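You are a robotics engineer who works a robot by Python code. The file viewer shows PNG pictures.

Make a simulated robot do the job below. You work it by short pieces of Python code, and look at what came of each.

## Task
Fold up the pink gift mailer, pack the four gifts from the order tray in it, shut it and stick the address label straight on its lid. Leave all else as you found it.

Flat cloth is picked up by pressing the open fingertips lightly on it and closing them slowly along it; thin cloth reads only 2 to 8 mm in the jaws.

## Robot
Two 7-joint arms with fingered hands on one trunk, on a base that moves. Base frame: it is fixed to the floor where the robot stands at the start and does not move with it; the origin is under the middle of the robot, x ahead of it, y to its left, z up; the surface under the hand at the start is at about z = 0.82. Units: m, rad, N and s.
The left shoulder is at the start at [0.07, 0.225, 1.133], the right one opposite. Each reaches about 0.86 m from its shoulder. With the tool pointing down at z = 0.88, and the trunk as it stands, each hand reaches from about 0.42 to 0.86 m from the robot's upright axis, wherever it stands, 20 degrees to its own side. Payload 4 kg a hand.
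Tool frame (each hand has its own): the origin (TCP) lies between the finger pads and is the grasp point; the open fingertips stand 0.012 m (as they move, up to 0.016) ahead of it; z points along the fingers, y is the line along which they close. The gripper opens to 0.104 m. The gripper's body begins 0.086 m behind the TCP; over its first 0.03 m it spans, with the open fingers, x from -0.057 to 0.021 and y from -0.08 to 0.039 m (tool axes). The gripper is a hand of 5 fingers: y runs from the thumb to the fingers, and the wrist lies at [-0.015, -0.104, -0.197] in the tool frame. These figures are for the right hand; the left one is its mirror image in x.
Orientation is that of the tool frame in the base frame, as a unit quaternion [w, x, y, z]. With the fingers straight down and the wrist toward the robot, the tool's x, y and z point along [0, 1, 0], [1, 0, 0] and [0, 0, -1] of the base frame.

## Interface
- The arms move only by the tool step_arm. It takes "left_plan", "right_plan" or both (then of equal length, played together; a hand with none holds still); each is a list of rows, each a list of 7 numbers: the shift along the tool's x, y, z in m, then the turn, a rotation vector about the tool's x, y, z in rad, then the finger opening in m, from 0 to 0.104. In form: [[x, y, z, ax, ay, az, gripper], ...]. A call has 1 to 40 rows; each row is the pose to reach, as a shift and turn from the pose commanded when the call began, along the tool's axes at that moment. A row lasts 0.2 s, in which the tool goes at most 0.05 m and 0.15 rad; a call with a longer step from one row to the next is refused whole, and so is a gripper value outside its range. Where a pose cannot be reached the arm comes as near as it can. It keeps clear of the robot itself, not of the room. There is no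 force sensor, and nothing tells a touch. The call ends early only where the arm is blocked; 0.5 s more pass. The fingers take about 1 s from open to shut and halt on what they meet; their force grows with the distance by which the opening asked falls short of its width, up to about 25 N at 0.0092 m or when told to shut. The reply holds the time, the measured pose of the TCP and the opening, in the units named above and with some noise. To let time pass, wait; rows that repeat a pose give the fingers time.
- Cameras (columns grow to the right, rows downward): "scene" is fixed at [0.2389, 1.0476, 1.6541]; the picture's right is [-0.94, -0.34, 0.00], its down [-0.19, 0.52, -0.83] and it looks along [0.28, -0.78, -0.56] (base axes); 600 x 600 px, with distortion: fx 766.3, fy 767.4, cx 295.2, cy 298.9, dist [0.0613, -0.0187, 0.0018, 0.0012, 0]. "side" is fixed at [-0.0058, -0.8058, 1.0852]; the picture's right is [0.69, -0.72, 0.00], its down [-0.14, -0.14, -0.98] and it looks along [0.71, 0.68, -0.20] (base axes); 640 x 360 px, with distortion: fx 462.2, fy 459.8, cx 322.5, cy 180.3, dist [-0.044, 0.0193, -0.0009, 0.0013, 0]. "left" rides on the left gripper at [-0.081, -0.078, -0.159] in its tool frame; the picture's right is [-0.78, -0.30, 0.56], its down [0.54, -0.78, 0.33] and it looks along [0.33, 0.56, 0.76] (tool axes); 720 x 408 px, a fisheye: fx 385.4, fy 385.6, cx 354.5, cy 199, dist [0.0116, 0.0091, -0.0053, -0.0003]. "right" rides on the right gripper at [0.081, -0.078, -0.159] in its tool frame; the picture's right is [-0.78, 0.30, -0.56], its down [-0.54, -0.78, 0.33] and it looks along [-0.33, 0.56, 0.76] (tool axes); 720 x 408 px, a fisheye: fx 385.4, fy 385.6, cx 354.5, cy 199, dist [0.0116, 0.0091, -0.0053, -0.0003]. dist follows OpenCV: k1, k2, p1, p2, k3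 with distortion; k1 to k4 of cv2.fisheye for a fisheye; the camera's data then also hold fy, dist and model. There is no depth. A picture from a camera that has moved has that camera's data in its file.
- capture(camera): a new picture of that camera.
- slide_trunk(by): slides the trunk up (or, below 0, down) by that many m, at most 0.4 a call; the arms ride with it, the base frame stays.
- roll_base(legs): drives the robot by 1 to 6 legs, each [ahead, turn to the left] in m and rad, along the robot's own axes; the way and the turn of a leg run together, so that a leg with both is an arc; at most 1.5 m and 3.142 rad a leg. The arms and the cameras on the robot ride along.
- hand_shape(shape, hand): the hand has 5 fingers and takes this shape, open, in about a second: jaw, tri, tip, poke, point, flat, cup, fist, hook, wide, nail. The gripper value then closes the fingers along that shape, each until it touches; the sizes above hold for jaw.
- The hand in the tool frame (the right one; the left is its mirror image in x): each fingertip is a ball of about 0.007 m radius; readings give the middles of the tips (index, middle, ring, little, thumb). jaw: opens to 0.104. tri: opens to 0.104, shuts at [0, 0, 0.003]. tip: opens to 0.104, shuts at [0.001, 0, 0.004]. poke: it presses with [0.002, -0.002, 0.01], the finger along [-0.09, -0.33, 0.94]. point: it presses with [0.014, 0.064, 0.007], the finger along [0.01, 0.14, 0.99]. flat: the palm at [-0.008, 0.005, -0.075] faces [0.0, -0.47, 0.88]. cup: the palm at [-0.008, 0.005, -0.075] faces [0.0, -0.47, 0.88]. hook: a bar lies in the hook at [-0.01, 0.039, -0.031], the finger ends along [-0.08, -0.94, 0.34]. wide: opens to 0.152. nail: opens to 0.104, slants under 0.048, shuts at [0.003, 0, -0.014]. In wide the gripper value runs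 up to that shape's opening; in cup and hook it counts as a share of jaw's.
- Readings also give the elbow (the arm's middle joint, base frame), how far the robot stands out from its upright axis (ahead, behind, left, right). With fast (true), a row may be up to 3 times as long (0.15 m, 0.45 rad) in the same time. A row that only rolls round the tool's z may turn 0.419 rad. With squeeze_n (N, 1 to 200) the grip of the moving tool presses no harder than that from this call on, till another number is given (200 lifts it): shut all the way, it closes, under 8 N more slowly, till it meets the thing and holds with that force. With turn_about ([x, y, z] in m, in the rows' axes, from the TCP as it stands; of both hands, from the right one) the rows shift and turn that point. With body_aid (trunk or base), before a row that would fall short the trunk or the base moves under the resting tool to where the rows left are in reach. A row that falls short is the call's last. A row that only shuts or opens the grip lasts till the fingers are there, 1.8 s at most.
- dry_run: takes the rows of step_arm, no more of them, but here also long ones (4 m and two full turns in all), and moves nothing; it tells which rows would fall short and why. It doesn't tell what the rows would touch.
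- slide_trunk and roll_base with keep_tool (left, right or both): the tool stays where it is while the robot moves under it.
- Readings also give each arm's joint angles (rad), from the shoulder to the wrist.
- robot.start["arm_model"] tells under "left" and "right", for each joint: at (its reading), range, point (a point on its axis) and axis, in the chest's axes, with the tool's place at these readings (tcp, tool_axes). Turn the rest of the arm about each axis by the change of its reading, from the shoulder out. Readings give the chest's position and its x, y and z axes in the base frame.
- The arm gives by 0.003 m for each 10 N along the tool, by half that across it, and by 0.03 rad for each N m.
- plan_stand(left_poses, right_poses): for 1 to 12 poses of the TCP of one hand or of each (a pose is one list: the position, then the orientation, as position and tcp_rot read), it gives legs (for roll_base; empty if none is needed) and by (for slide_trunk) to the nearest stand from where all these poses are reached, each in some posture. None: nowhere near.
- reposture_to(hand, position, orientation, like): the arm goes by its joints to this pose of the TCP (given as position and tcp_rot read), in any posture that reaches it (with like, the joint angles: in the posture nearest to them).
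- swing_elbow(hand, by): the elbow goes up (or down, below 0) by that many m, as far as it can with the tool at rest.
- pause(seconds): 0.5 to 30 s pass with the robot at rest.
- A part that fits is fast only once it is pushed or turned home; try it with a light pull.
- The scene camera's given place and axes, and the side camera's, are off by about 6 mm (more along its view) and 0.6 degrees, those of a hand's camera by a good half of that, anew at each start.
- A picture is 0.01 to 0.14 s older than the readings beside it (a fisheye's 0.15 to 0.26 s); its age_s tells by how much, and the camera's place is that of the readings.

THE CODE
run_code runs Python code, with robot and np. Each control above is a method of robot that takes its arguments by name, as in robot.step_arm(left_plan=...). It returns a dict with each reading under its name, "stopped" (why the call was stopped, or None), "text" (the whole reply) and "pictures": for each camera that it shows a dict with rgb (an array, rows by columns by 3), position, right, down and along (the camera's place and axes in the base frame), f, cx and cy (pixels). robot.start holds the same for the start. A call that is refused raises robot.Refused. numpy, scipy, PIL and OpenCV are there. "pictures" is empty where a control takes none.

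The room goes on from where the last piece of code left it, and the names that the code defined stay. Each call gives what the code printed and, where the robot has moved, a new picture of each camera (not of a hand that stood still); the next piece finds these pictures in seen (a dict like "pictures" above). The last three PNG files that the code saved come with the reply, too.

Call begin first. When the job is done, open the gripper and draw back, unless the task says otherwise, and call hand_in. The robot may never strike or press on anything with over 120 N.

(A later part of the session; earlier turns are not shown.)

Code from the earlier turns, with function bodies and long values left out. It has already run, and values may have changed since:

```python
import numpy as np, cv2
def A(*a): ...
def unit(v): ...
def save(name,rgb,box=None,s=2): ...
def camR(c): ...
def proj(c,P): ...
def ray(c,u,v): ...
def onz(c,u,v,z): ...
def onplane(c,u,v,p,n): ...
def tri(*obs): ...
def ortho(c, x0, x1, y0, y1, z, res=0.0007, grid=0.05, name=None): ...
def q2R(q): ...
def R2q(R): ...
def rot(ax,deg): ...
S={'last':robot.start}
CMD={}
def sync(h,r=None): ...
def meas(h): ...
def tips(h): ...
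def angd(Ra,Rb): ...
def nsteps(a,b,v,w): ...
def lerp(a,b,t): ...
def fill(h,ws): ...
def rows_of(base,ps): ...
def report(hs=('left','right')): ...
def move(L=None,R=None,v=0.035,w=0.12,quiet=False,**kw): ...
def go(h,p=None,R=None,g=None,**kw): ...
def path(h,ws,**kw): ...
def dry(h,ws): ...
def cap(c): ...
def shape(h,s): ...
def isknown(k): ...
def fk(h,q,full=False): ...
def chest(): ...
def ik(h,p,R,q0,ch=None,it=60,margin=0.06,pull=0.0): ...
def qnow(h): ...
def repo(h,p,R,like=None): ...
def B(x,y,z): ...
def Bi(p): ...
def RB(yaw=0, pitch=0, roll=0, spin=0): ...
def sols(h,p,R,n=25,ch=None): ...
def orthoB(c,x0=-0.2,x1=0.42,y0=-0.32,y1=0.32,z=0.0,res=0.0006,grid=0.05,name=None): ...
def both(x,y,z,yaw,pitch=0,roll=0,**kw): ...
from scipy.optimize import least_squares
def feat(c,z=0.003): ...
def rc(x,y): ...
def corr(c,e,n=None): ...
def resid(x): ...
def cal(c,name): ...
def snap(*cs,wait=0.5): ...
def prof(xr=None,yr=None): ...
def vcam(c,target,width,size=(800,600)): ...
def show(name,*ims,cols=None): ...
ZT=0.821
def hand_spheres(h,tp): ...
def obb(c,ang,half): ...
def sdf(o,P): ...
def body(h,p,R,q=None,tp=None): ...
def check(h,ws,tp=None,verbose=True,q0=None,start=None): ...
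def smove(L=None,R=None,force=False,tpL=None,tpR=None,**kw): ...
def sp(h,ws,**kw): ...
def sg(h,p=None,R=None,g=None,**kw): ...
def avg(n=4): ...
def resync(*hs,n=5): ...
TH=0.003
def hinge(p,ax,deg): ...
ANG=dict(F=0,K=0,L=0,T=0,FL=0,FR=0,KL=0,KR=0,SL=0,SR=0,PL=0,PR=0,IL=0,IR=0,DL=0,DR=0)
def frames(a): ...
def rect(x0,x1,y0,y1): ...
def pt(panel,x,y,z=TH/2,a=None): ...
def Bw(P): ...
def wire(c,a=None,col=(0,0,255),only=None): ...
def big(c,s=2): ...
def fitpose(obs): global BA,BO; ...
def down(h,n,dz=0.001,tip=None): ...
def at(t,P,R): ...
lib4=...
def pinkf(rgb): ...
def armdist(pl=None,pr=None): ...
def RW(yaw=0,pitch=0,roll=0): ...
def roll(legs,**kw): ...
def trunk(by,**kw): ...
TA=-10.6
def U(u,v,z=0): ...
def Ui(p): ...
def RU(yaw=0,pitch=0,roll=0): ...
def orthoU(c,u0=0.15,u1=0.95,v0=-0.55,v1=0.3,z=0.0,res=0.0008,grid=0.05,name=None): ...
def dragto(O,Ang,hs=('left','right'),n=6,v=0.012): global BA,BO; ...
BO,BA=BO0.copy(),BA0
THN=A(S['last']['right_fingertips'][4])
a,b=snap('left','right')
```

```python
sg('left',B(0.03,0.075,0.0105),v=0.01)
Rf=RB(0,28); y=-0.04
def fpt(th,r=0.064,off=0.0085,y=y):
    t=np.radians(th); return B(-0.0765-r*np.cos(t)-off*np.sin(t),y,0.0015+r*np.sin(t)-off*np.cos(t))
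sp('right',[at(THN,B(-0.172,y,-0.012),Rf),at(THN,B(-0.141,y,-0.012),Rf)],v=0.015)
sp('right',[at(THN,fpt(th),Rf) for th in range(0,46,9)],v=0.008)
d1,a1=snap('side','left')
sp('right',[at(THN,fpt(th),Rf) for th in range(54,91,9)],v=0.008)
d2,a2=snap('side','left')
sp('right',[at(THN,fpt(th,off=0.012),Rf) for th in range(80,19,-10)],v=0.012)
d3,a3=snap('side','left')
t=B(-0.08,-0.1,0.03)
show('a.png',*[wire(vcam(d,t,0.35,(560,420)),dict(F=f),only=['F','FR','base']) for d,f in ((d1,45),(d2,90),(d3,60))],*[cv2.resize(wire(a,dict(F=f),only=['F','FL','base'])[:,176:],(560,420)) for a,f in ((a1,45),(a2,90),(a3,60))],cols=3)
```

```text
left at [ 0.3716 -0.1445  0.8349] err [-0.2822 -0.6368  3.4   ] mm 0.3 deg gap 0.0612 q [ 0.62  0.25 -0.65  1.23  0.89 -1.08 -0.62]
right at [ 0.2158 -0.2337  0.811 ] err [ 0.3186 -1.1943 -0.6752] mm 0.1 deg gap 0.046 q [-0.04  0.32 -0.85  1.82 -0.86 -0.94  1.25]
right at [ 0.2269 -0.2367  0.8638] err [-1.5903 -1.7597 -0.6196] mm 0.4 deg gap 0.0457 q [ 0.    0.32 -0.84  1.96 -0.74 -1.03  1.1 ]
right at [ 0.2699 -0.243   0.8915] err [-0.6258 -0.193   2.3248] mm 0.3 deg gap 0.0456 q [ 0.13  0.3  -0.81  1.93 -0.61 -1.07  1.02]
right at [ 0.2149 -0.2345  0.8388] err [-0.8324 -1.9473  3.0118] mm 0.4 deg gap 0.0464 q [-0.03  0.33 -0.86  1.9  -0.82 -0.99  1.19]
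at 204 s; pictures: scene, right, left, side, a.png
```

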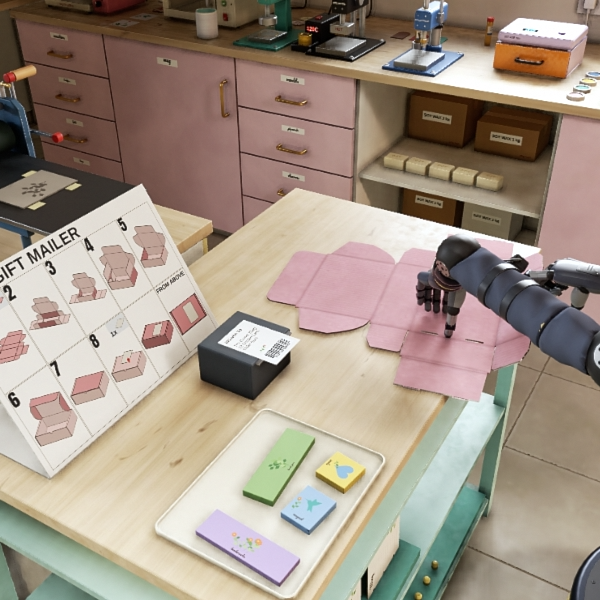

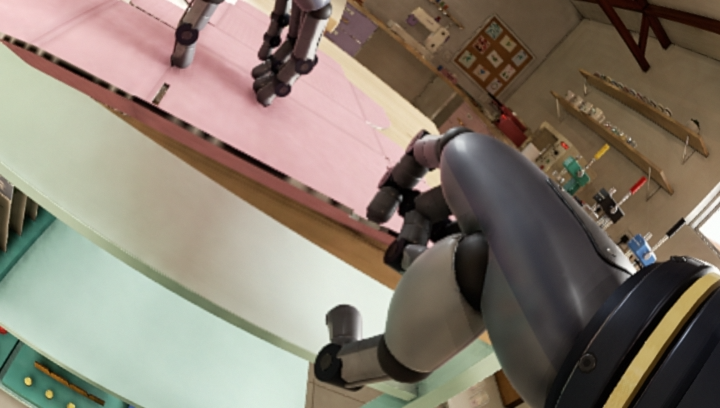

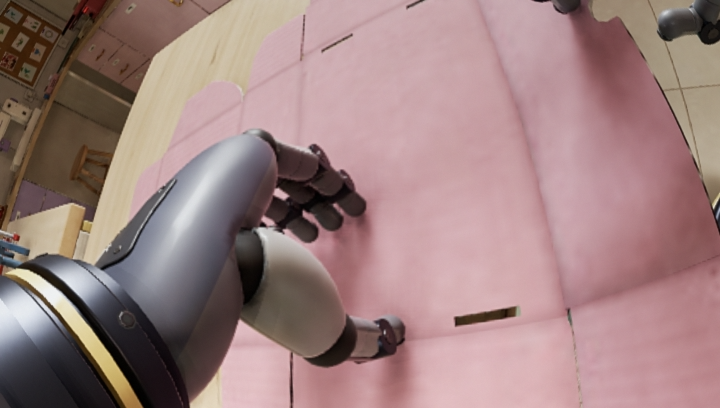

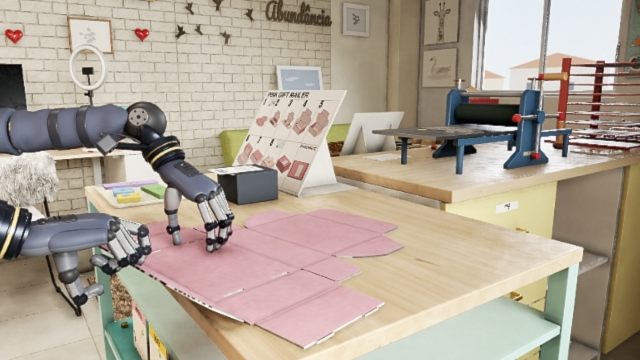

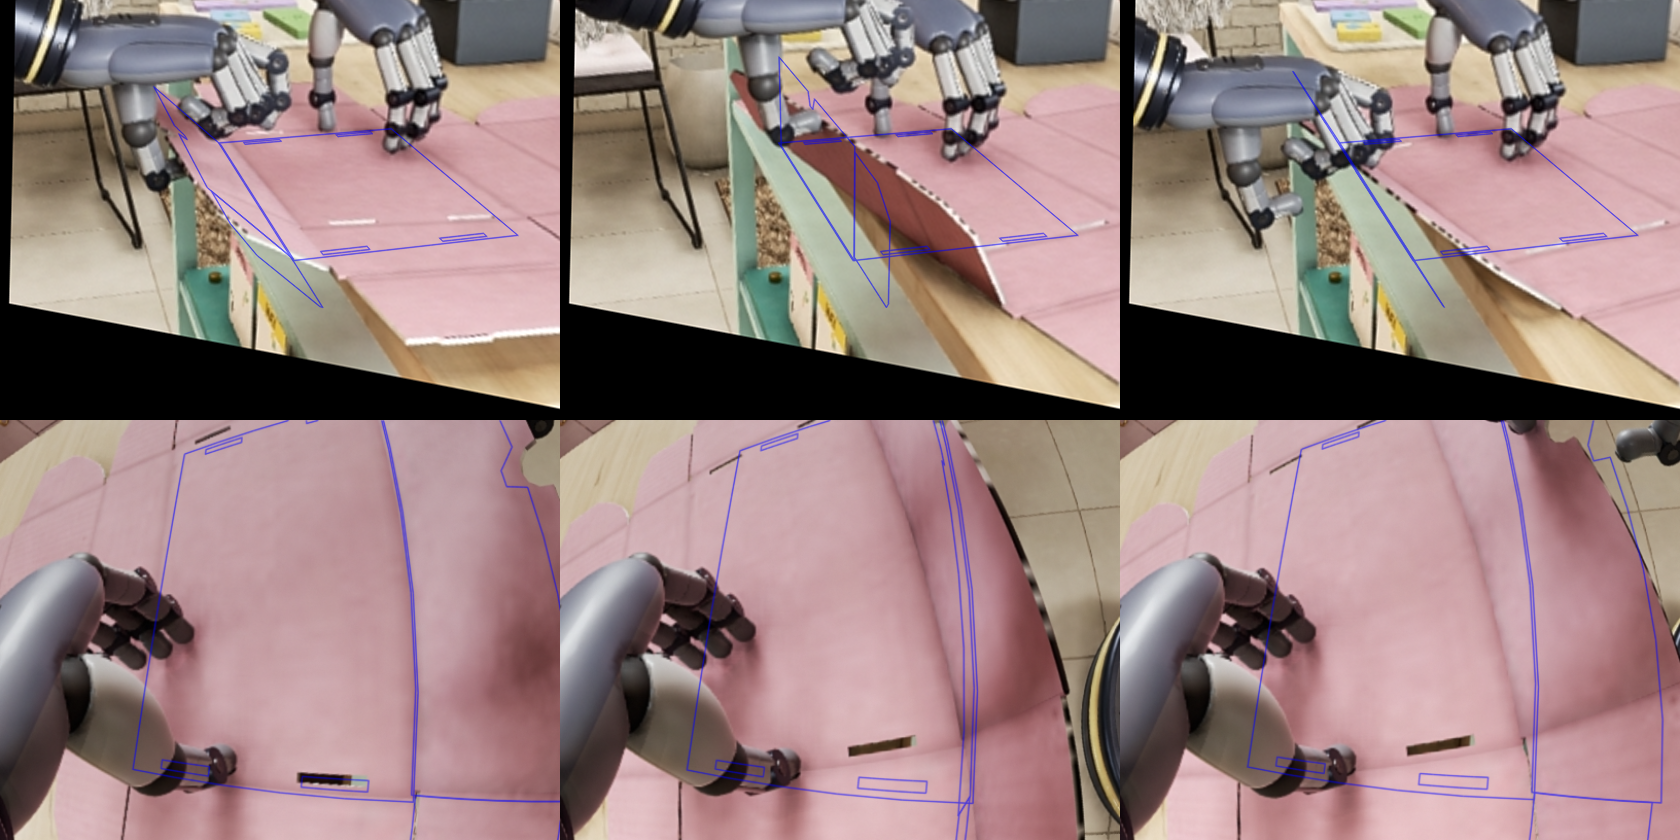

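```python
lib5=r'''
from scipy.ndimage import map_coordinates
from scipy.optimize import minimize
def ridge(c):
    g=cv2.cvtColor(c['rgb'],cv2.COLOR_RGB2GRAY).astype(np.float32); f=pinkf(c['rgb']); L=np.log(g+10)
    m=(f>7).astype(np.uint8); m=cv2.morphologyEx(m,cv2.MORPH_OPEN,np.ones((3,3)))
    mc=cv2.erode(cv2.morphologyEx(m,cv2.MORPH_CLOSE,np.ones((11,11))),np.ones((7,7)))
    r=np.clip(cv2.medianBlur(g.astype(np.uint8),15).astype(np.float32)/(g+1)-1,0,0.12)/0.12
    r=np.maximum(r*0.7,np.clip((cv2.medianBlur(np.clip(f*8,0,255).astype(np.uint8),15)/8.-f-3)/6,0,1))
    return (r*mc).astype(np.float32)
def basepts(creases=True):
    P=[np.linspace((sx*.027,sy*.1114,TH),(sx*.054,sy*.1114,TH),24) for sx in (1,-1) for sy in (1,-1)]
    if creases:
        P+=[np.linspace((sx*.0765,-.11,TH),(sx*.0765,.11,TH),30) for sx in (1,-1)]+[np.linspace((-.07,sy*.1176,TH),(.07,sy*.1176,TH),16) for sy in (1,-1)]
    return np.vstack(P)
def autopose(cs,rxy=0.02,ra=8,P=None):
    global BO,BA
    P=basepts() if P is None else P; Rs=[ridge(c) for c in cs]
    def mk(s): return [cv2.GaussianBlur(r,(0,0),s) for r in Rs]
    def sc(X,ims):
        X=np.atleast_2d(X); a=np.radians(X[:,2:3]); W=np.stack([X[:,0:1]+np.cos(a)*P[:,0]-np.sin(a)*P[:,1],X[:,1:2]+np.sin(a)*P[:,0]+np.cos(a)*P[:,1],ZT+P[:,2]+0*a],-1)
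        s=0
        for c,im in zip(cs,ims):
            uv=proj(c,W); s=s+map_coordinates(im,[uv[...,1],uv[...,0]],order=1).mean(1)
        return s
    g=np.arange(-rxy,rxy+1e-9,0.002); ims=mk(3); best=(-1,None)
    for a in np.arange(-ra,ra+.1,1.):
        X=np.array([(BO[0]+x,BO[1]+y,BA+a) for x in g for y in g]); s=sc(X,ims)
        if s.max()>best[0]: best=(s.max(),X[s.argmax()])
    x=best[1]; k=A(.001,.001,.5)
    for s in (2.5,1.2):
        ims=mk(s); r=minimize(lambda d:-sc(x+d*k,ims)[0],np.zeros(3),method='Nelder-Mead',options=dict(initial_simplex=np.vstack([np.zeros(3),np.eye(3)]),xatol=.03,fatol=1e-5)); x=x+r.x*k
    print('pose moved',((A(x[0],x[1],ZT)-BO)@rot('z',BA)*1000).round(1)[:2],'mm %.1f deg'%(x[2]-BA),'score %.2f'%-r.fun,end=' ')
    BO=A(x[0],x[1],ZT); BA=x[2]; print('u,v',Ui(BO)[:2],'rel table %.1f'%(BA-TA))
def fitang(keys,obs,setit=True):
    # obs: (cam,u,v,panel,x,y)
    def f(x):
        a={**ANG,**dict(zip(keys,x))}
        return np.concatenate([proj(c,Bw(pt(p,px,py,a=a)))-A(u,v) for c,u,v,p,px,py in obs]+[(x-x0)*0.01])
    x0=A([ANG[k] for k in keys]); s=least_squares(f,x0); print(dict(zip(keys,s.x.round(1))),'res',s.fun[:-len(keys)].round(1))
    if setit: ANG.update(dict(zip(keys,s.x)))
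'''
exec(lib5); open('lib5.py','w').write(lib4+lib5)
sp('right',[(CMD['right'][0]+rot('z',TA)@A(-0.02,0,0.05),),(B(-0.10,-0.16,0.15),RB(25,0))])
sp('left',[(CMD['left'][0]+A(0,0,0.02),),(B(0.0,0.15,0.12),RB(-40,0))])
a,b,d=snap('left','right','side'); autopose([a,b],0.03,12)
ANG['F']=45
show('a.png',wire(a),wire(b))
```

```text
right at [ 0.2003 -0.3517  0.9708] err [-0.572  -0.7607 -0.2   ] mm 0.5 deg gap 0.0464 q [ 0.41  0.82 -0.6   2.21  0.69 -1.32  0.44]
left at [ 0.355  -0.0648  0.9385] err [-1.1905 -0.1755 -2.5   ] mm 0.3 deg gap 0.0608 q [ 0.52  0.46 -0.5   1.75  0.74 -1.32 -0.1 ]
pose moved [28.4 -4.9] mm 11.4 deg score 1.07 u,v [ 0.3904 -0.1529] rel table 11.4
at 208 s; pictures: scene, right, left, side, a.png
```

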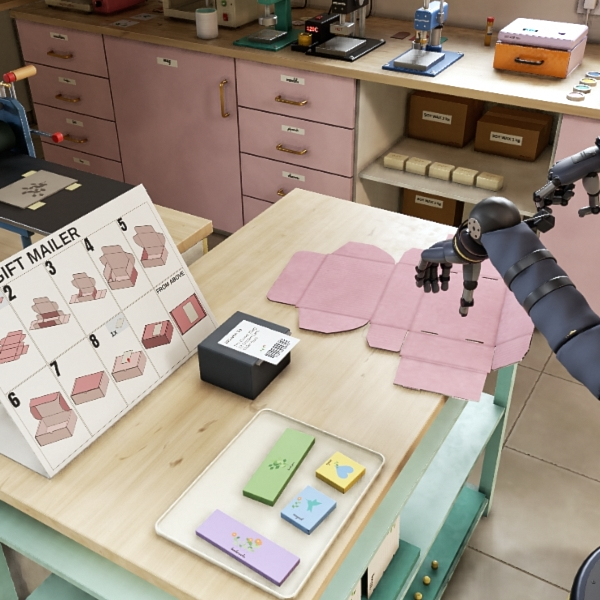

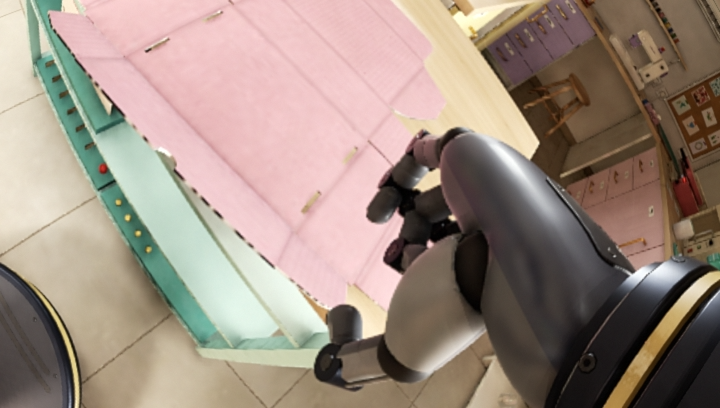

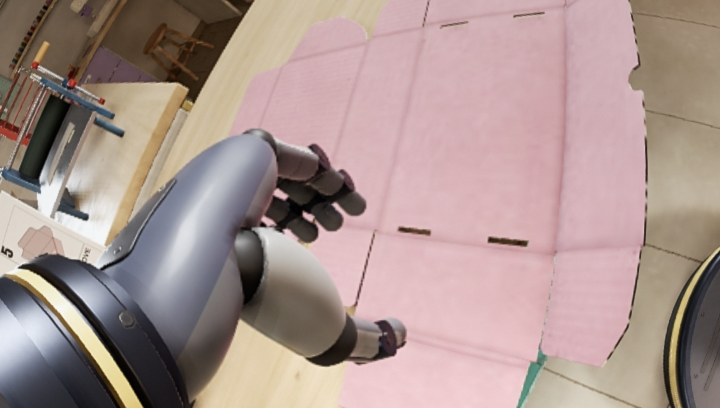

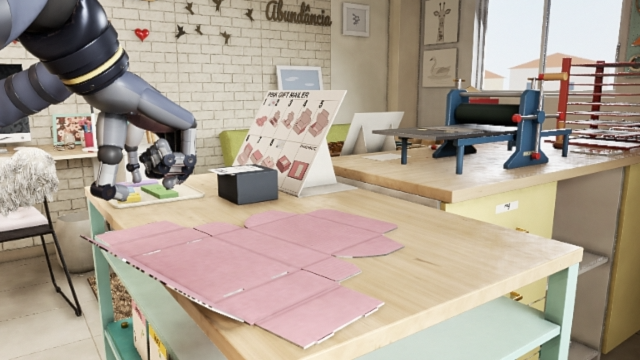

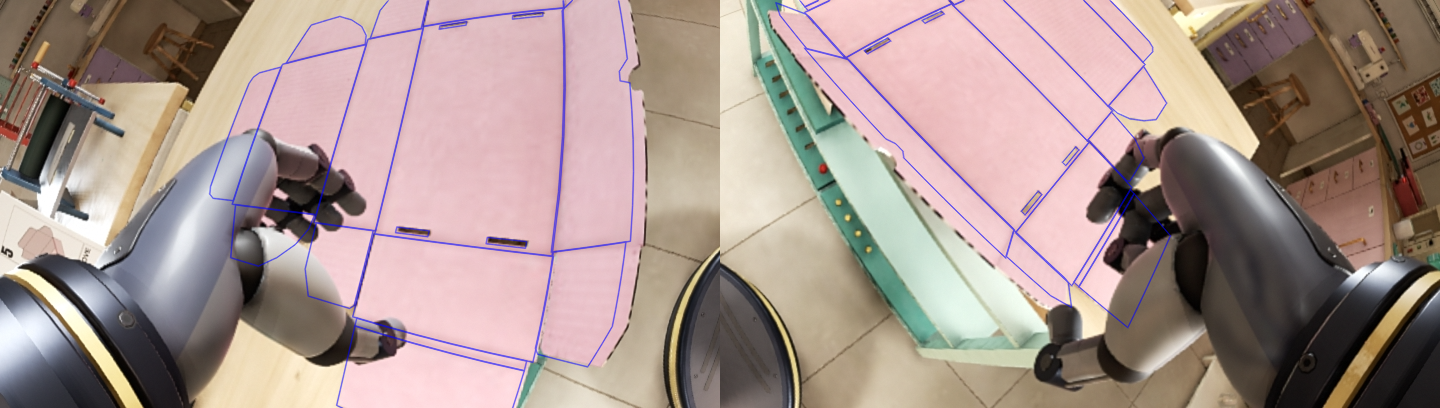

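```python
ANG['F']=33
go('right',g=0.024); THN=A(S['last']['right_fingertips'][4]); print(S['last']['right_fingertips'])
Rf=RB(0,28)
wl=[(B(0.04,0.0,0.06),RB(-85,0),0.104)]
check('left',wl+[(B(0.04,0,0.008),)])
for th in (60,90,120): print(armdist(pl=(B(0.04,0,0.013),RB(-85,0)),pr=at(THN,fpt(th,0.06,y=-0.018),Rf)))
smove(L=wl,R=[at(THN,B(-0.17,-0.018,0.08),Rf)])
resync('left','right',n=1)
smove(L=[(B(0.04,0,0.008),)],R=[at(THN,B(-0.165,-0.018,0.022),Rf)],v=0.012)
print(Bi(tips('left')))
sp('right',[at(THN,fpt(th,0.061,y=-0.018),Rf) for th in range(27,91,9)],v=0.008)
d1,a1=snap('side','left'); autopose([a1],0.01,4)
t=B(-0.08,-0.1,0.03)
show('a.png',wire(vcam(d1,t,0.35,(560,408)),dict(F=90),only=['F','FR','base']),wire(a1,dict(F=90),only=['F','FL','base']))
```

```text
right at [ 0.2029 -0.3517  0.9725] err [ 2.028  -0.7607  1.5   ] mm 0.5 deg gap 0.0239 q [ 0.41  0.82 -0.6   2.21  0.69 -1.32  0.44]
[[0.0019, 0.0192, -0.0135], [-0.0085, -0.0039, -0.0462], [-0.0254, -0.007, -0.0553], [-0.0367, -0.0087, -0.0623], [0.0018, -0.0205, -0.0151]]
left check: ikerr 0.0001 (first None) jointmargin 0.40 qend [ 0.86  0.   -0.69  0.72  1.05 -1.06 -1.01] {('table', 'tip'): (-0.0035, 'tip1', 1)} 
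(0.073, 'cam', 'knuckle')
(0.059, 'cam', 'knuckle')
(0.037, 'knuckle', 'tip0')
left at [ 0.3949 -0.2225  0.8822] err [-0.7094 -0.9228  1.2   ] mm 0.4 deg gap 0.0983 q [ 0.87  0.05 -0.7   0.9   1.03 -1.17 -0.88]
right at [ 0.2106 -0.2458  0.8962] err [-0.4743 -2.002  -1.0917] mm 0.5 deg gap 0.024 q [-0.07  0.43 -0.72  2.13 -0.49 -0.88  0.85]
left at [ 0.3951 -0.2223  0.8821] err [-0.5094 -0.7228  1.1   ] mm 0.3 deg gap 0.1028 q [ 0.87  0.05 -0.7   0.9   1.03 -1.17 -0.87]
right at [ 0.2107 -0.2461  0.8962] err [-0.3743 -2.302  -1.0917] mm 0.5 deg gap 0.024 q [-0.07  0.43 -0.72  2.13 -0.49 -0.88  0.84]
left at [ 0.3965 -0.2219  0.8322] err [ 0.8906 -0.3228  3.2   ] mm 1.1 deg gap 0.0972 q [ 0.85  0.   -0.68  0.73  1.06 -1.06 -1.02]
right at [ 0.2172 -0.2418  0.8411] err [1.1261 1.9325 1.8083] mm 0.3 deg gap 0.024 q [-0.09  0.39 -0.72  1.95 -0.6  -0.73  0.94]
[[ 0.0401 -0.0551  0.0081]
 [ 0.0571 -0.0586  0.009 ]
 [ 0.0726 -0.0567  0.0131]
 [ 0.0888 -0.0531  0.0328]
 [ 0.0357  0.0596  0.0087]]
right at [ 0.2945 -0.2406  0.8809] err [-1.567   2.0838  1.1083] mm 0.3 deg gap 0.0241 q [ 0.16  0.33 -0.74  1.86 -0.38 -0.83  0.82]
pose moved [ 3.  -3.7] mm 0.1 deg score 0.17 u,v [ 0.3941 -0.156 ] rel table 11.5
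at 220 s; pictures: scene, right, left, side, a.png
```

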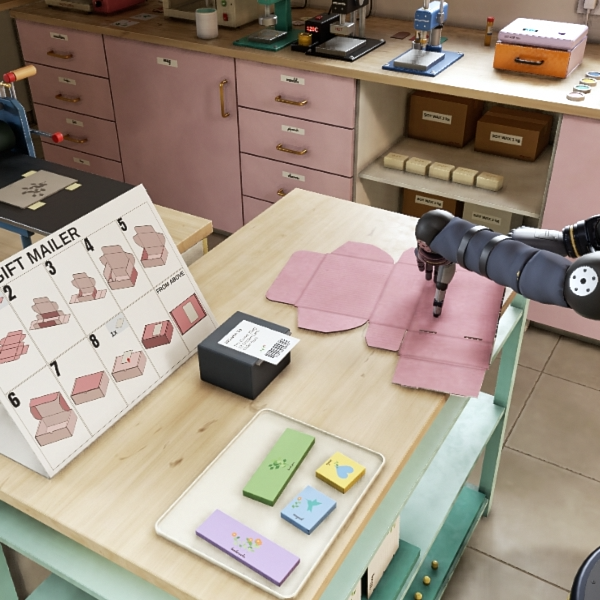

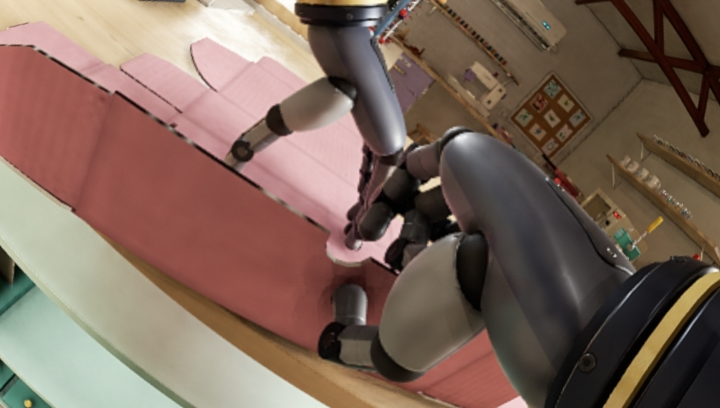

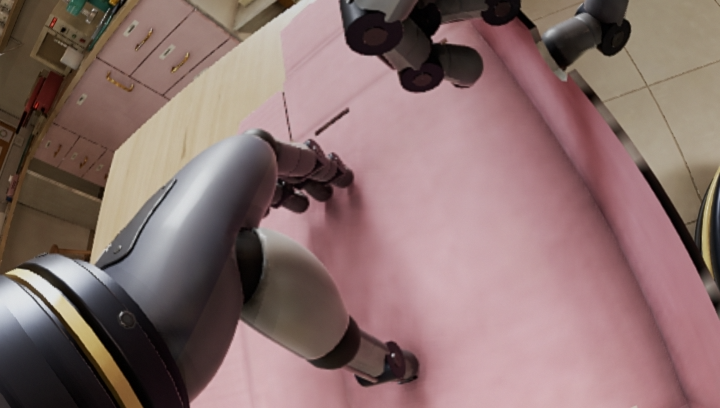

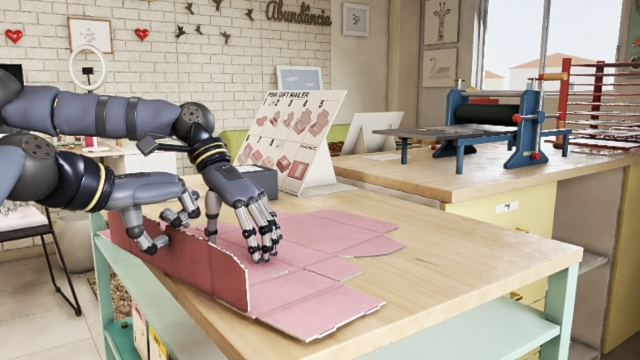

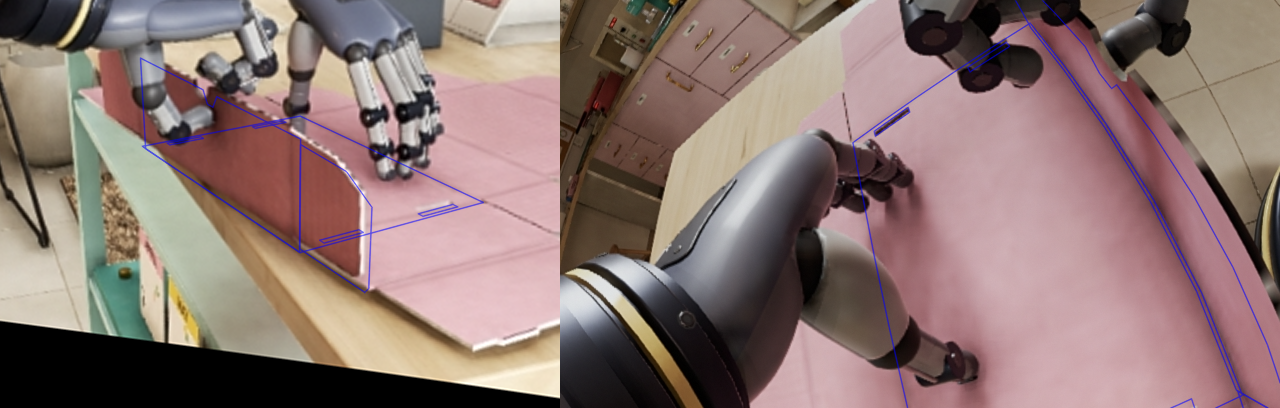

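```python
sp('right',[at(THN,fpt(th,0.059,y=-0.018),Rf) for th in range(97,126,7)],v=0.008)
d1,a1=snap('side','left')
sp('right',[at(THN,fpt(th,0.06,y=-0.018,off=0.011),Rf) for th in range(115,69,-9)],v=0.012)
d2,a2=snap('side','left'); autopose([a2],0.006,2)
show('a.png',wire(vcam(d1,t,0.25,(640,480)),dict(F=125),only=['F','FR','base']),wire(vcam(d2,t,0.25,(640,480)),dict(F=90),only=['F','FR','base']))
```

```text
right at [ 0.3339 -0.2452  0.875 ] err [-0.6321  0.8282  3.003 ] mm 0.3 deg gap 0.0238 q [ 0.25  0.29 -0.73  1.72 -0.35 -0.78  0.81]
right at [ 0.2763 -0.2451  0.8725] err [-0.5029  1.8152  1.089 ] mm 0.1 deg gap 0.0242 q [ 0.1   0.36 -0.73  1.89 -0.42 -0.82  0.85]
pose moved [1.  2.7] mm -0.1 deg score 0.26 u,v [ 0.3945 -0.1531] rel table 11.4
at 228 s; pictures: scene, right, side, a.png
```

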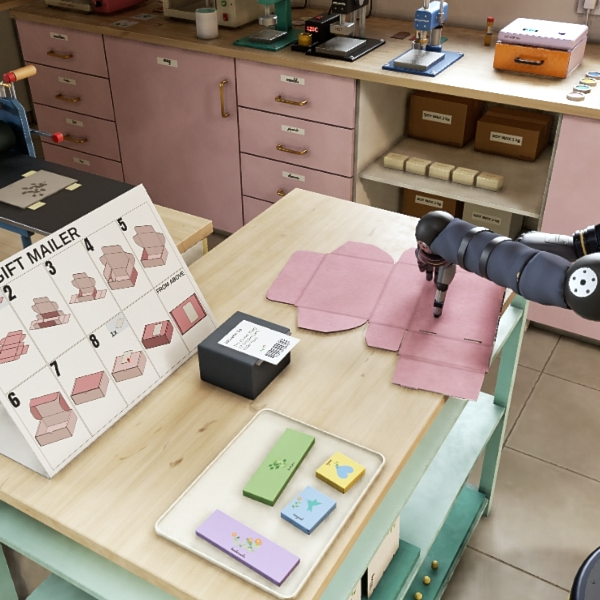

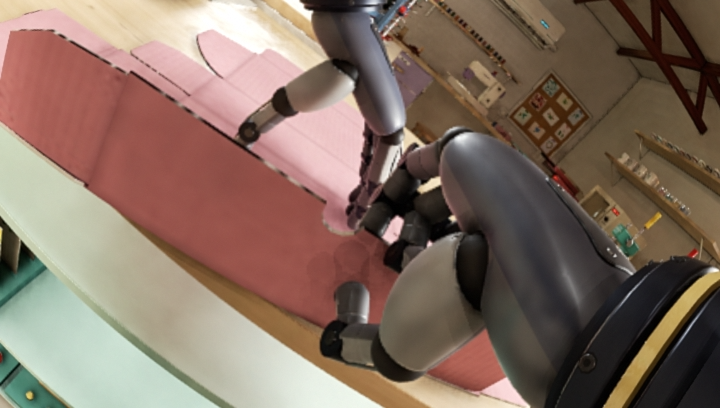

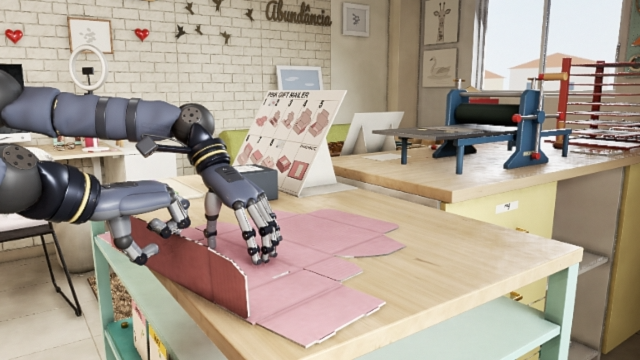

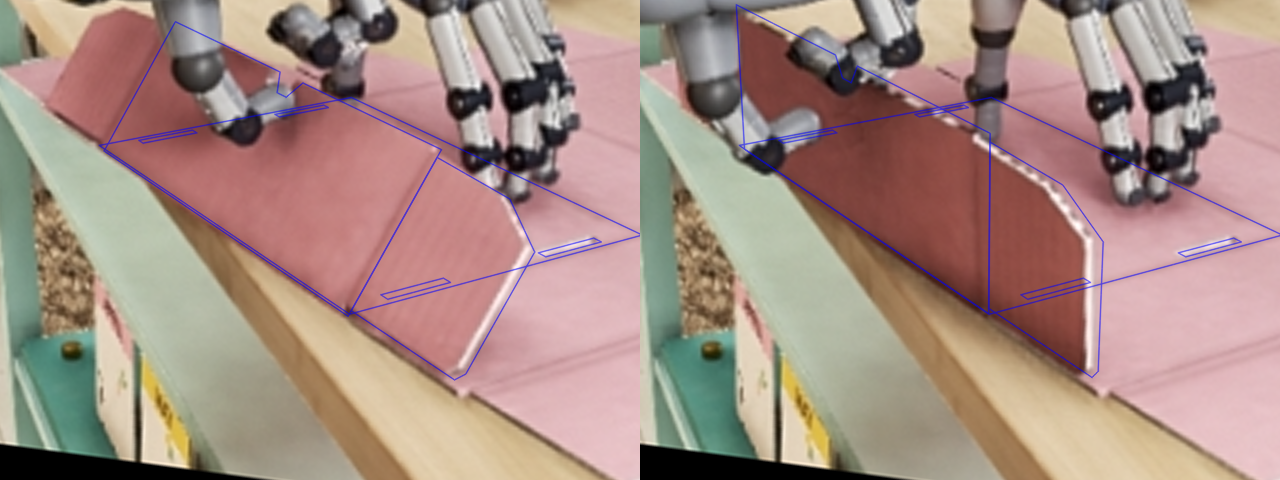

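```python
ANG['F']=86
sp('right',[at(THN,B(-0.105,-0.018,0.11),Rf),(U(0.36,-0.42,0.16),RU(45,20))])
sp('left',[(CMD['left'][0]+A(0,0,0.03),),(B(0.0,0.08,0.16),RB(-50,10))])
shape('right','point'); print(S['last']['right_fingertips'])
sg('right',U(0.42,-0.42,0.14),RU(-35,10))
a,b,d=snap('left','right','side'); autopose([a],0.008,3)
def drawhand(c,h,tp=None):
    im=c['rgb'].copy(); p,R=meas(h)
    for P,r,n in body(h,p,R,qnow(h),tp):
        uv=proj(c,P); rr=c['f']*r/np.linalg.norm(P-c['position'])
        if np.abs(uv).max()<4000: cv2.circle(im,tuple(uv.astype(int)),int(rr),(0,255,0),1,cv2.LINE_AA)
    return im
v=vcam(d,meas('right')[0]+A(-0.04,0,0.07),0.4,(1000,750)); show('a.png',drawhand(v,'right'))
```

```text
right at [ 0.2788 -0.4766  0.9822] err [2.2028 2.4553 1.2   ] mm 0.2 deg gap 0.0242 q [ 0.69  1.17 -0.91  1.68  1.86 -0.56 -0.75]
left at [ 0.3601 -0.1431  0.9802] err [ 1.5678 -0.0476 -0.8   ] mm 0.1 deg gap 0.0944 q [ 0.55  0.32 -0.54  1.78  0.6  -1.25 -0.  ]
[[0.0136, 0.0664, -0.0016], [-0.009, -0.0082, -0.0524], [-0.0252, -0.0104, -0.0596], [-0.0381, -0.0101, -0.0607], [0.0187, 0.0332, -0.0285]]
right at [ 0.3363 -0.4876  0.962 ] err [0.7267 2.4924 1.    ] mm 0.4 deg gap 0.0 q [ 0.75  0.66 -0.84  1.69  0.17 -1.53  1.27]
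pose moved [-0.4 -0.5] mm -0.1 deg score 0.52 u,v [ 0.3942 -0.1537] rel table 11.2
at 241 s; pictures: scene, right, left, side, a.png
```

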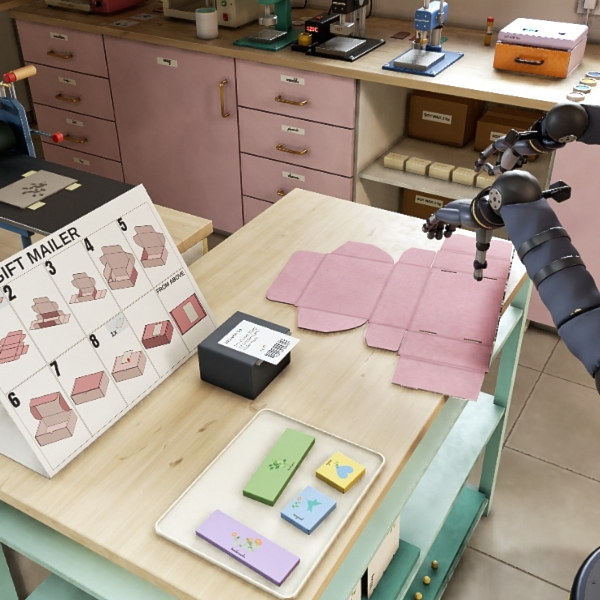

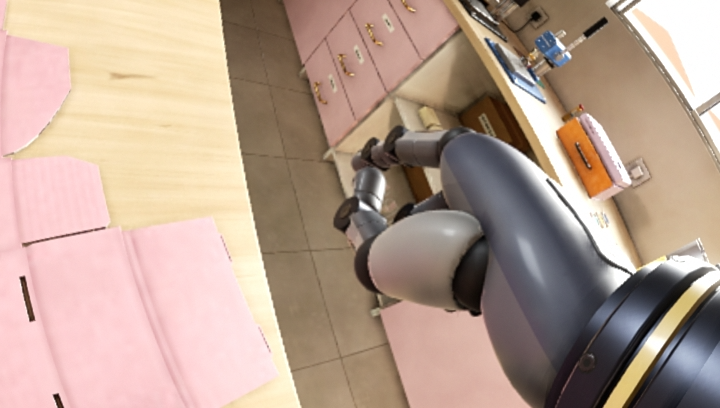

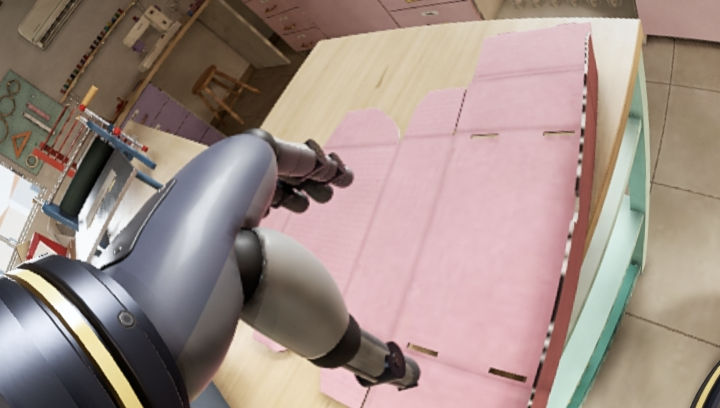

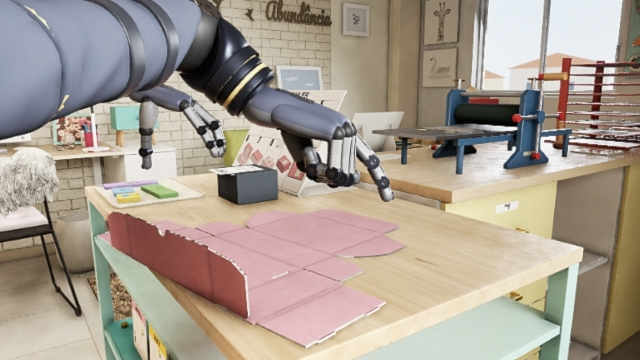

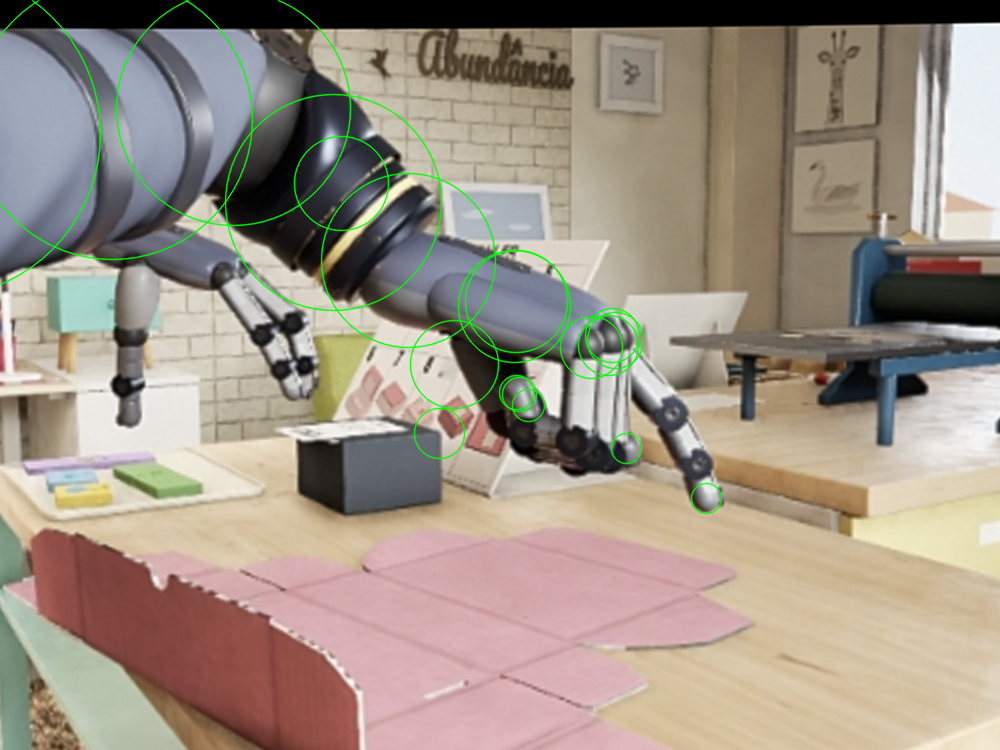

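```python
sg('right',U(0.28,-0.52,0.2),RU(10,10))
roll([[0.11,0]])
Rp=RB(0,4)
sg('left',B(-0.082,-0.035,0.12),Rp,0.05); resync('left',n=1)
sg('left',B(-0.0795,-0.035,0.048),Rp,v=0.02)
a,=snap('left'); show('a.png',wire(big(a)))
print(Bi(tips('left')))
```

```text
right at [ 0.1806 -0.559   1.0218] err [1.0328 3.6328 0.8   ] mm 0.4 deg gap 0.0 q [ 0.44  1.61 -0.74  2.09  0.97 -0.55  0.65]
None [-0.1109, -0.1088, -0.197] {}
left at [ 0.2763 -0.2597  0.9435] err [-1.2722 -0.2211  2.5   ] mm 0.3 deg gap 0.0457 q [ 0.42 -0.08 -1.12  1.9  -0.38 -1.94  1.16]
left at [ 0.2762 -0.2599  0.9431] err [-1.3722 -0.4211  2.1   ] mm 0.3 deg gap 0.05 q [ 0.42 -0.08 -1.12  1.9  -0.37 -1.94  1.16]
left at [ 0.2804 -0.2578  0.868 ] err [ 0.328   1.6505 -1.    ] mm 0.4 deg gap 0.05 q [ 0.41  0.   -1.21  1.75 -0.33 -1.77  1.32]
[[-0.0467 -0.0392  0.0453]
 [-0.047  -0.0217  0.0443]
 [-0.0465 -0.0072  0.0496]
 [-0.0451  0.0087  0.0621]
 [-0.1118 -0.0331  0.0419]]
at 251 s; pictures: scene, right, left, side, a.png
```

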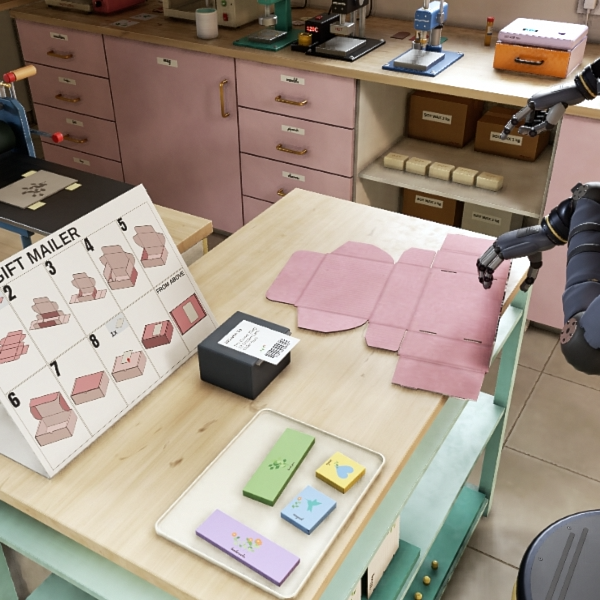

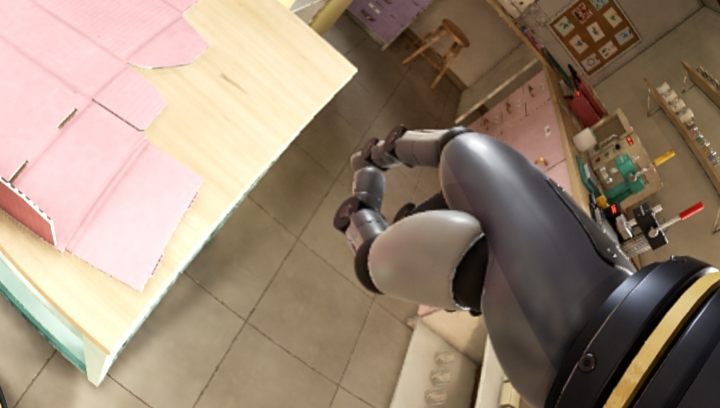

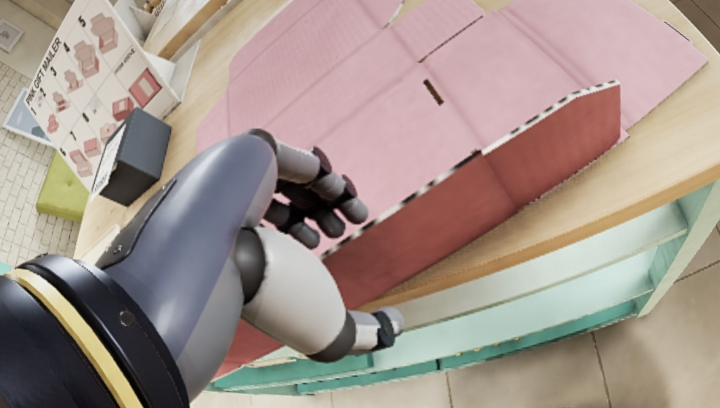

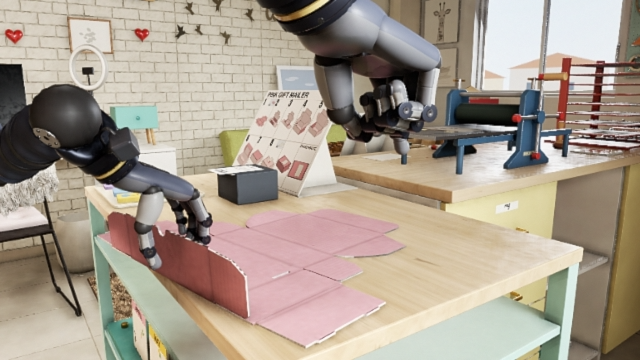

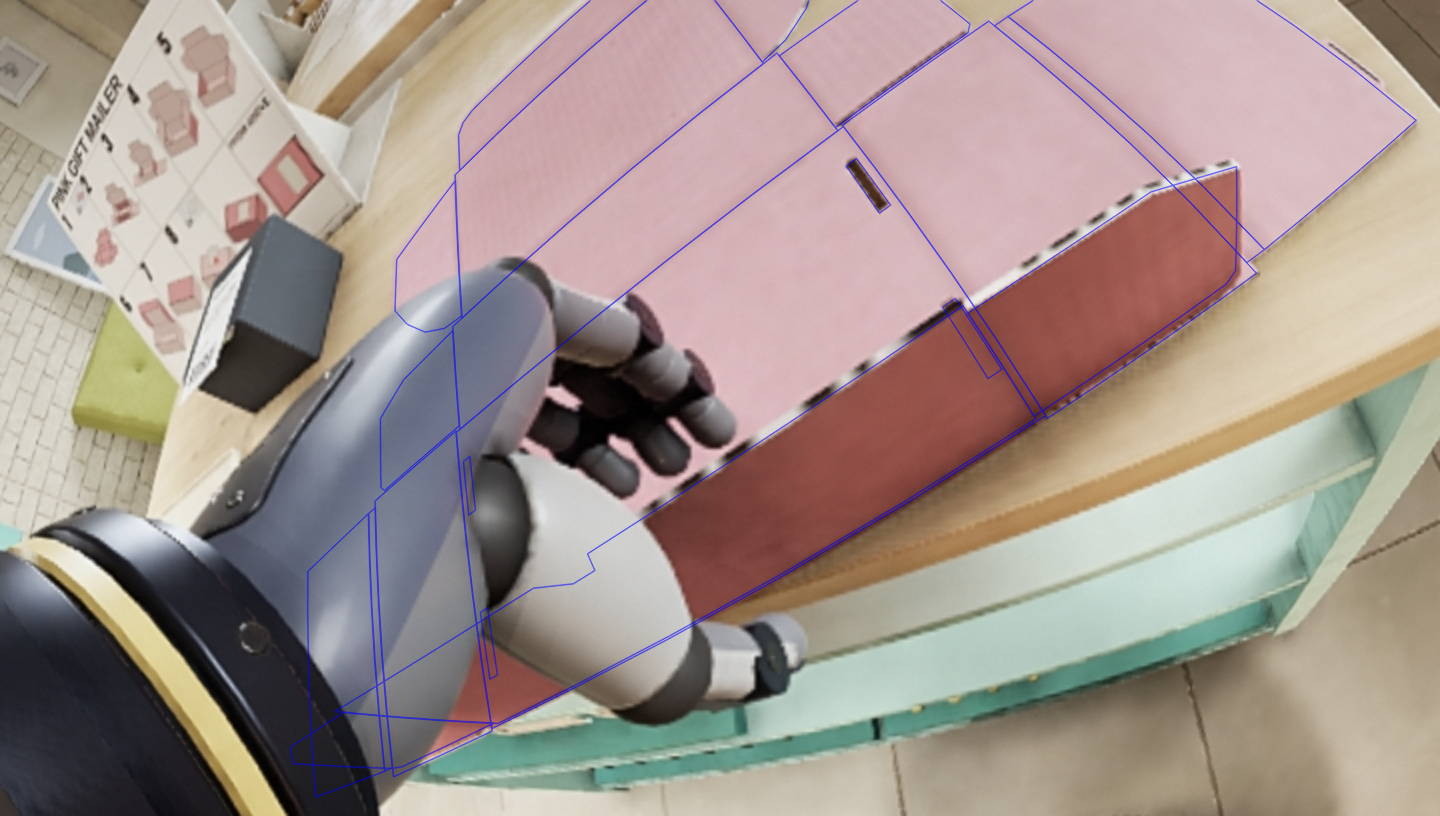

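```python
go('left',g=0.0,squeeze_n=10); S['last']=robot.pause(seconds=0.7); print(S['last']['left_finger_gap'],Bi(tips('left')))
dragto(U(0.47,-0.22),TA-25,hs=('left',),v=0.012)
a,b=snap('left','right'); autopose([a,b],0.015,8)
show('a.png',wire(a),wire(b))
```

```text
left at [ 0.2803 -0.2588  0.8683] err [ 0.228   0.6505 -0.7   ] mm 0.4 deg gap 0.0 q [ 0.41  0.   -1.21  1.75 -0.33 -1.77  1.32]
0.0 [[-0.0724 -0.0403  0.0433]
 [-0.0735 -0.0236  0.0437]
 [-0.0746 -0.0061  0.048 ]
 [-0.0767  0.0091  0.06  ]
 [-0.0875 -0.0339  0.0439]]
left at [ 0.3368 -0.285   0.8684] err [ 0.3055 -0.1173 -0.6   ] mm 0.6 deg gap 0.0 q [ 0.6   0.17 -1.19  1.7   0.1  -1.28  0.85]
pose moved [ 7.4 23.9] mm 8.6 deg score 0.14 u,v [ 0.4868 -0.2015] rel table -16.4
at 259 s; pictures: scene, left, side, a.png
```

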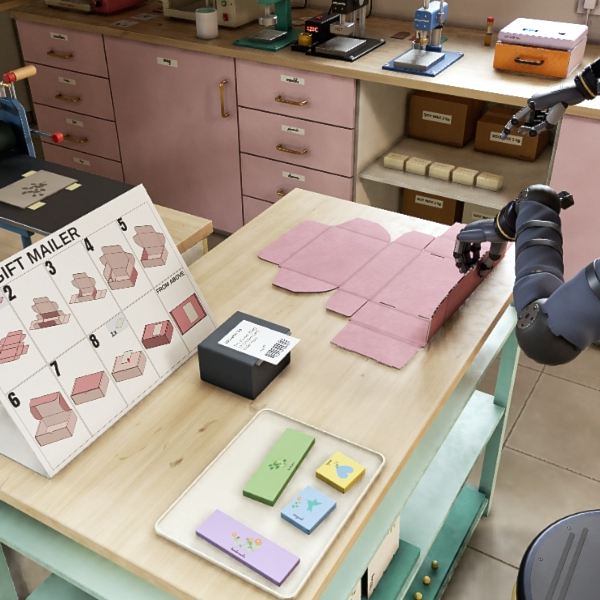

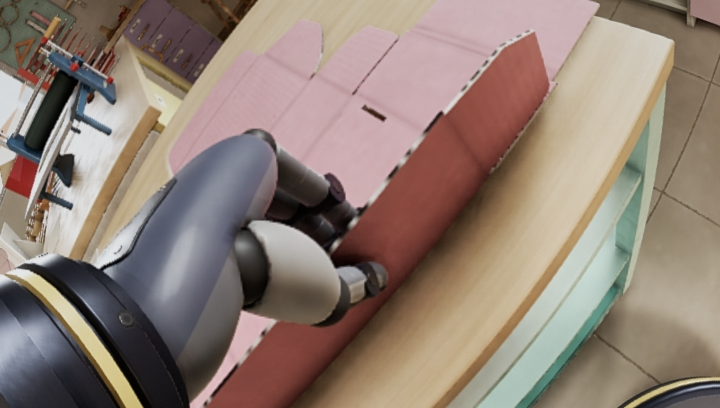

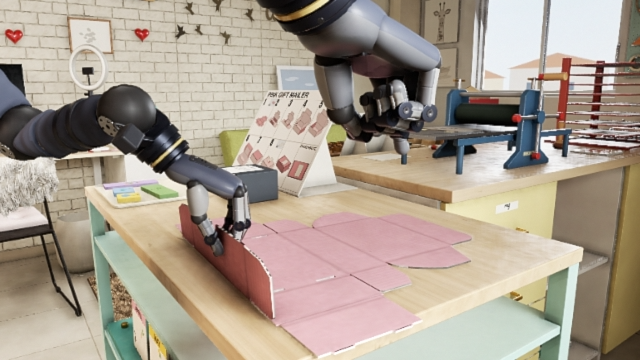

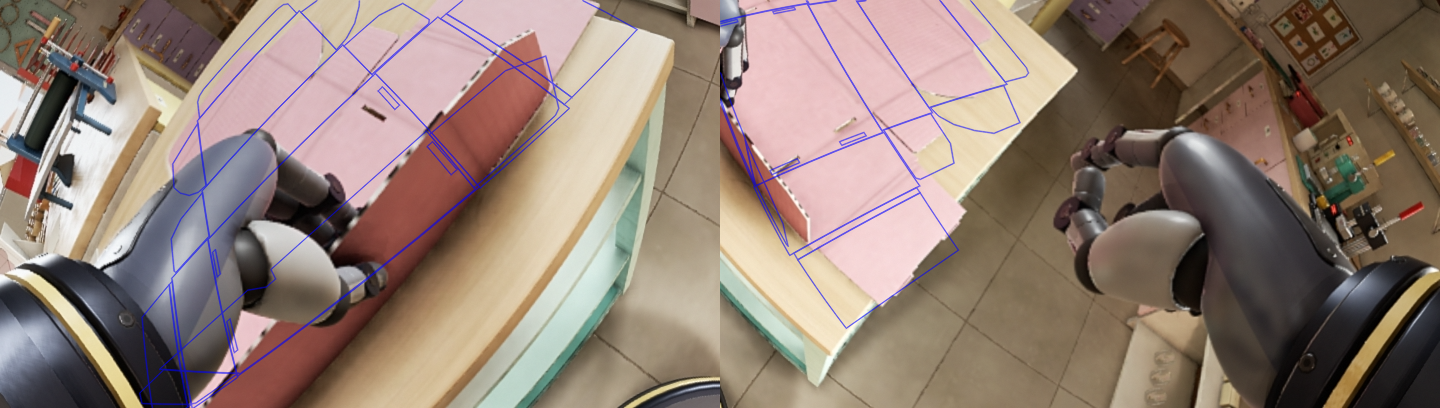

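```python
BA=TA-9; BO=U(0.482,-0.198)
autopose([a,b],0.016,6); print(Bi(tips('left')))
show('a.png',wire(a),wire(b))
```

```text
pose moved [-17.    6.8] mm 5.0 deg score 0.46 u,v [ 0.4663 -0.1886] rel table -4.0
[[-0.0746 -0.045   0.0429]
 [-0.0736 -0.0257  0.0426]
 [-0.0687 -0.0111  0.0481]
 [-0.0638  0.0029  0.0613]
 [-0.087  -0.0337  0.0437]]
at 259 s; pictures: a.png
```

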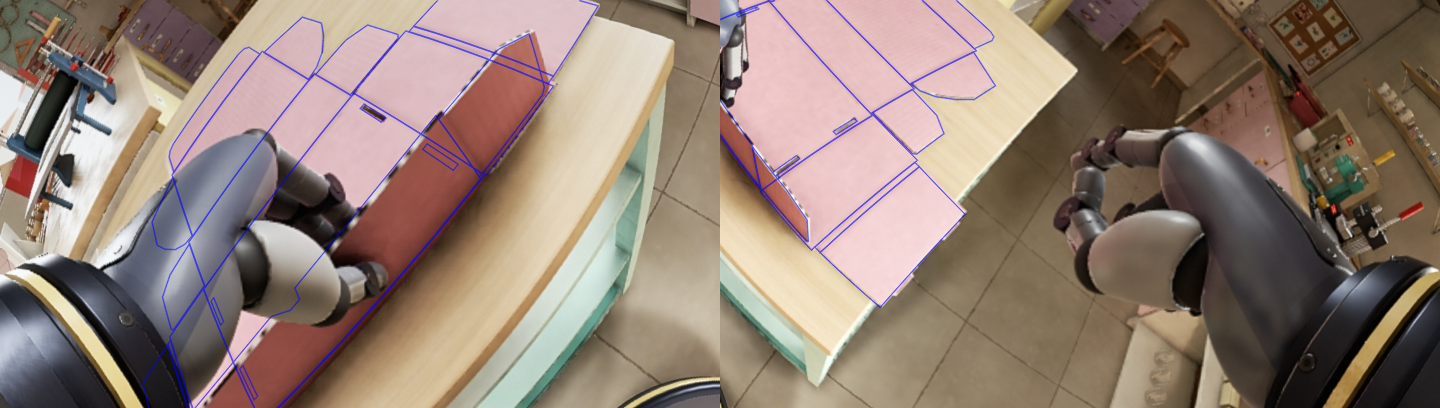

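```python
go('left',g=0.0,squeeze_n=20); S['last']=robot.pause(seconds=0.5)
a,b=snap('left','right'); autopose([a,b],0.016,10)
dragto(U(0.49,-0.23),TA-35,hs=('left',),v=0.012)
a,b=snap('left','right'); autopose([a,b],0.02,12)
show('a.png',wire(a),wire(b))
```

```text
left at [ 0.3367 -0.2848  0.868 ] err [ 0.2055  0.0827 -1.    ] mm 0.5 deg gap 0.0 q [ 0.6   0.17 -1.19  1.7   0.1  -1.27  0.85]
pose moved [  9.9 -23.5] mm -17.4 deg score 0.54 u,v [ 0.4745 -0.2128] rel table -21.4
left at [ 0.3536 -0.2833  0.8687] err [-0.1866  0.3556 -0.3   ] mm 0.1 deg gap 0.0 q [ 0.68  0.24 -1.2   1.66  0.33 -1.09  0.6 ]
pose moved [-10.2  15.5] mm 10.7 deg score 0.53 u,v [ 0.4906 -0.2114] rel table -24.3
at 263 s; pictures: scene, left, side, a.png
```

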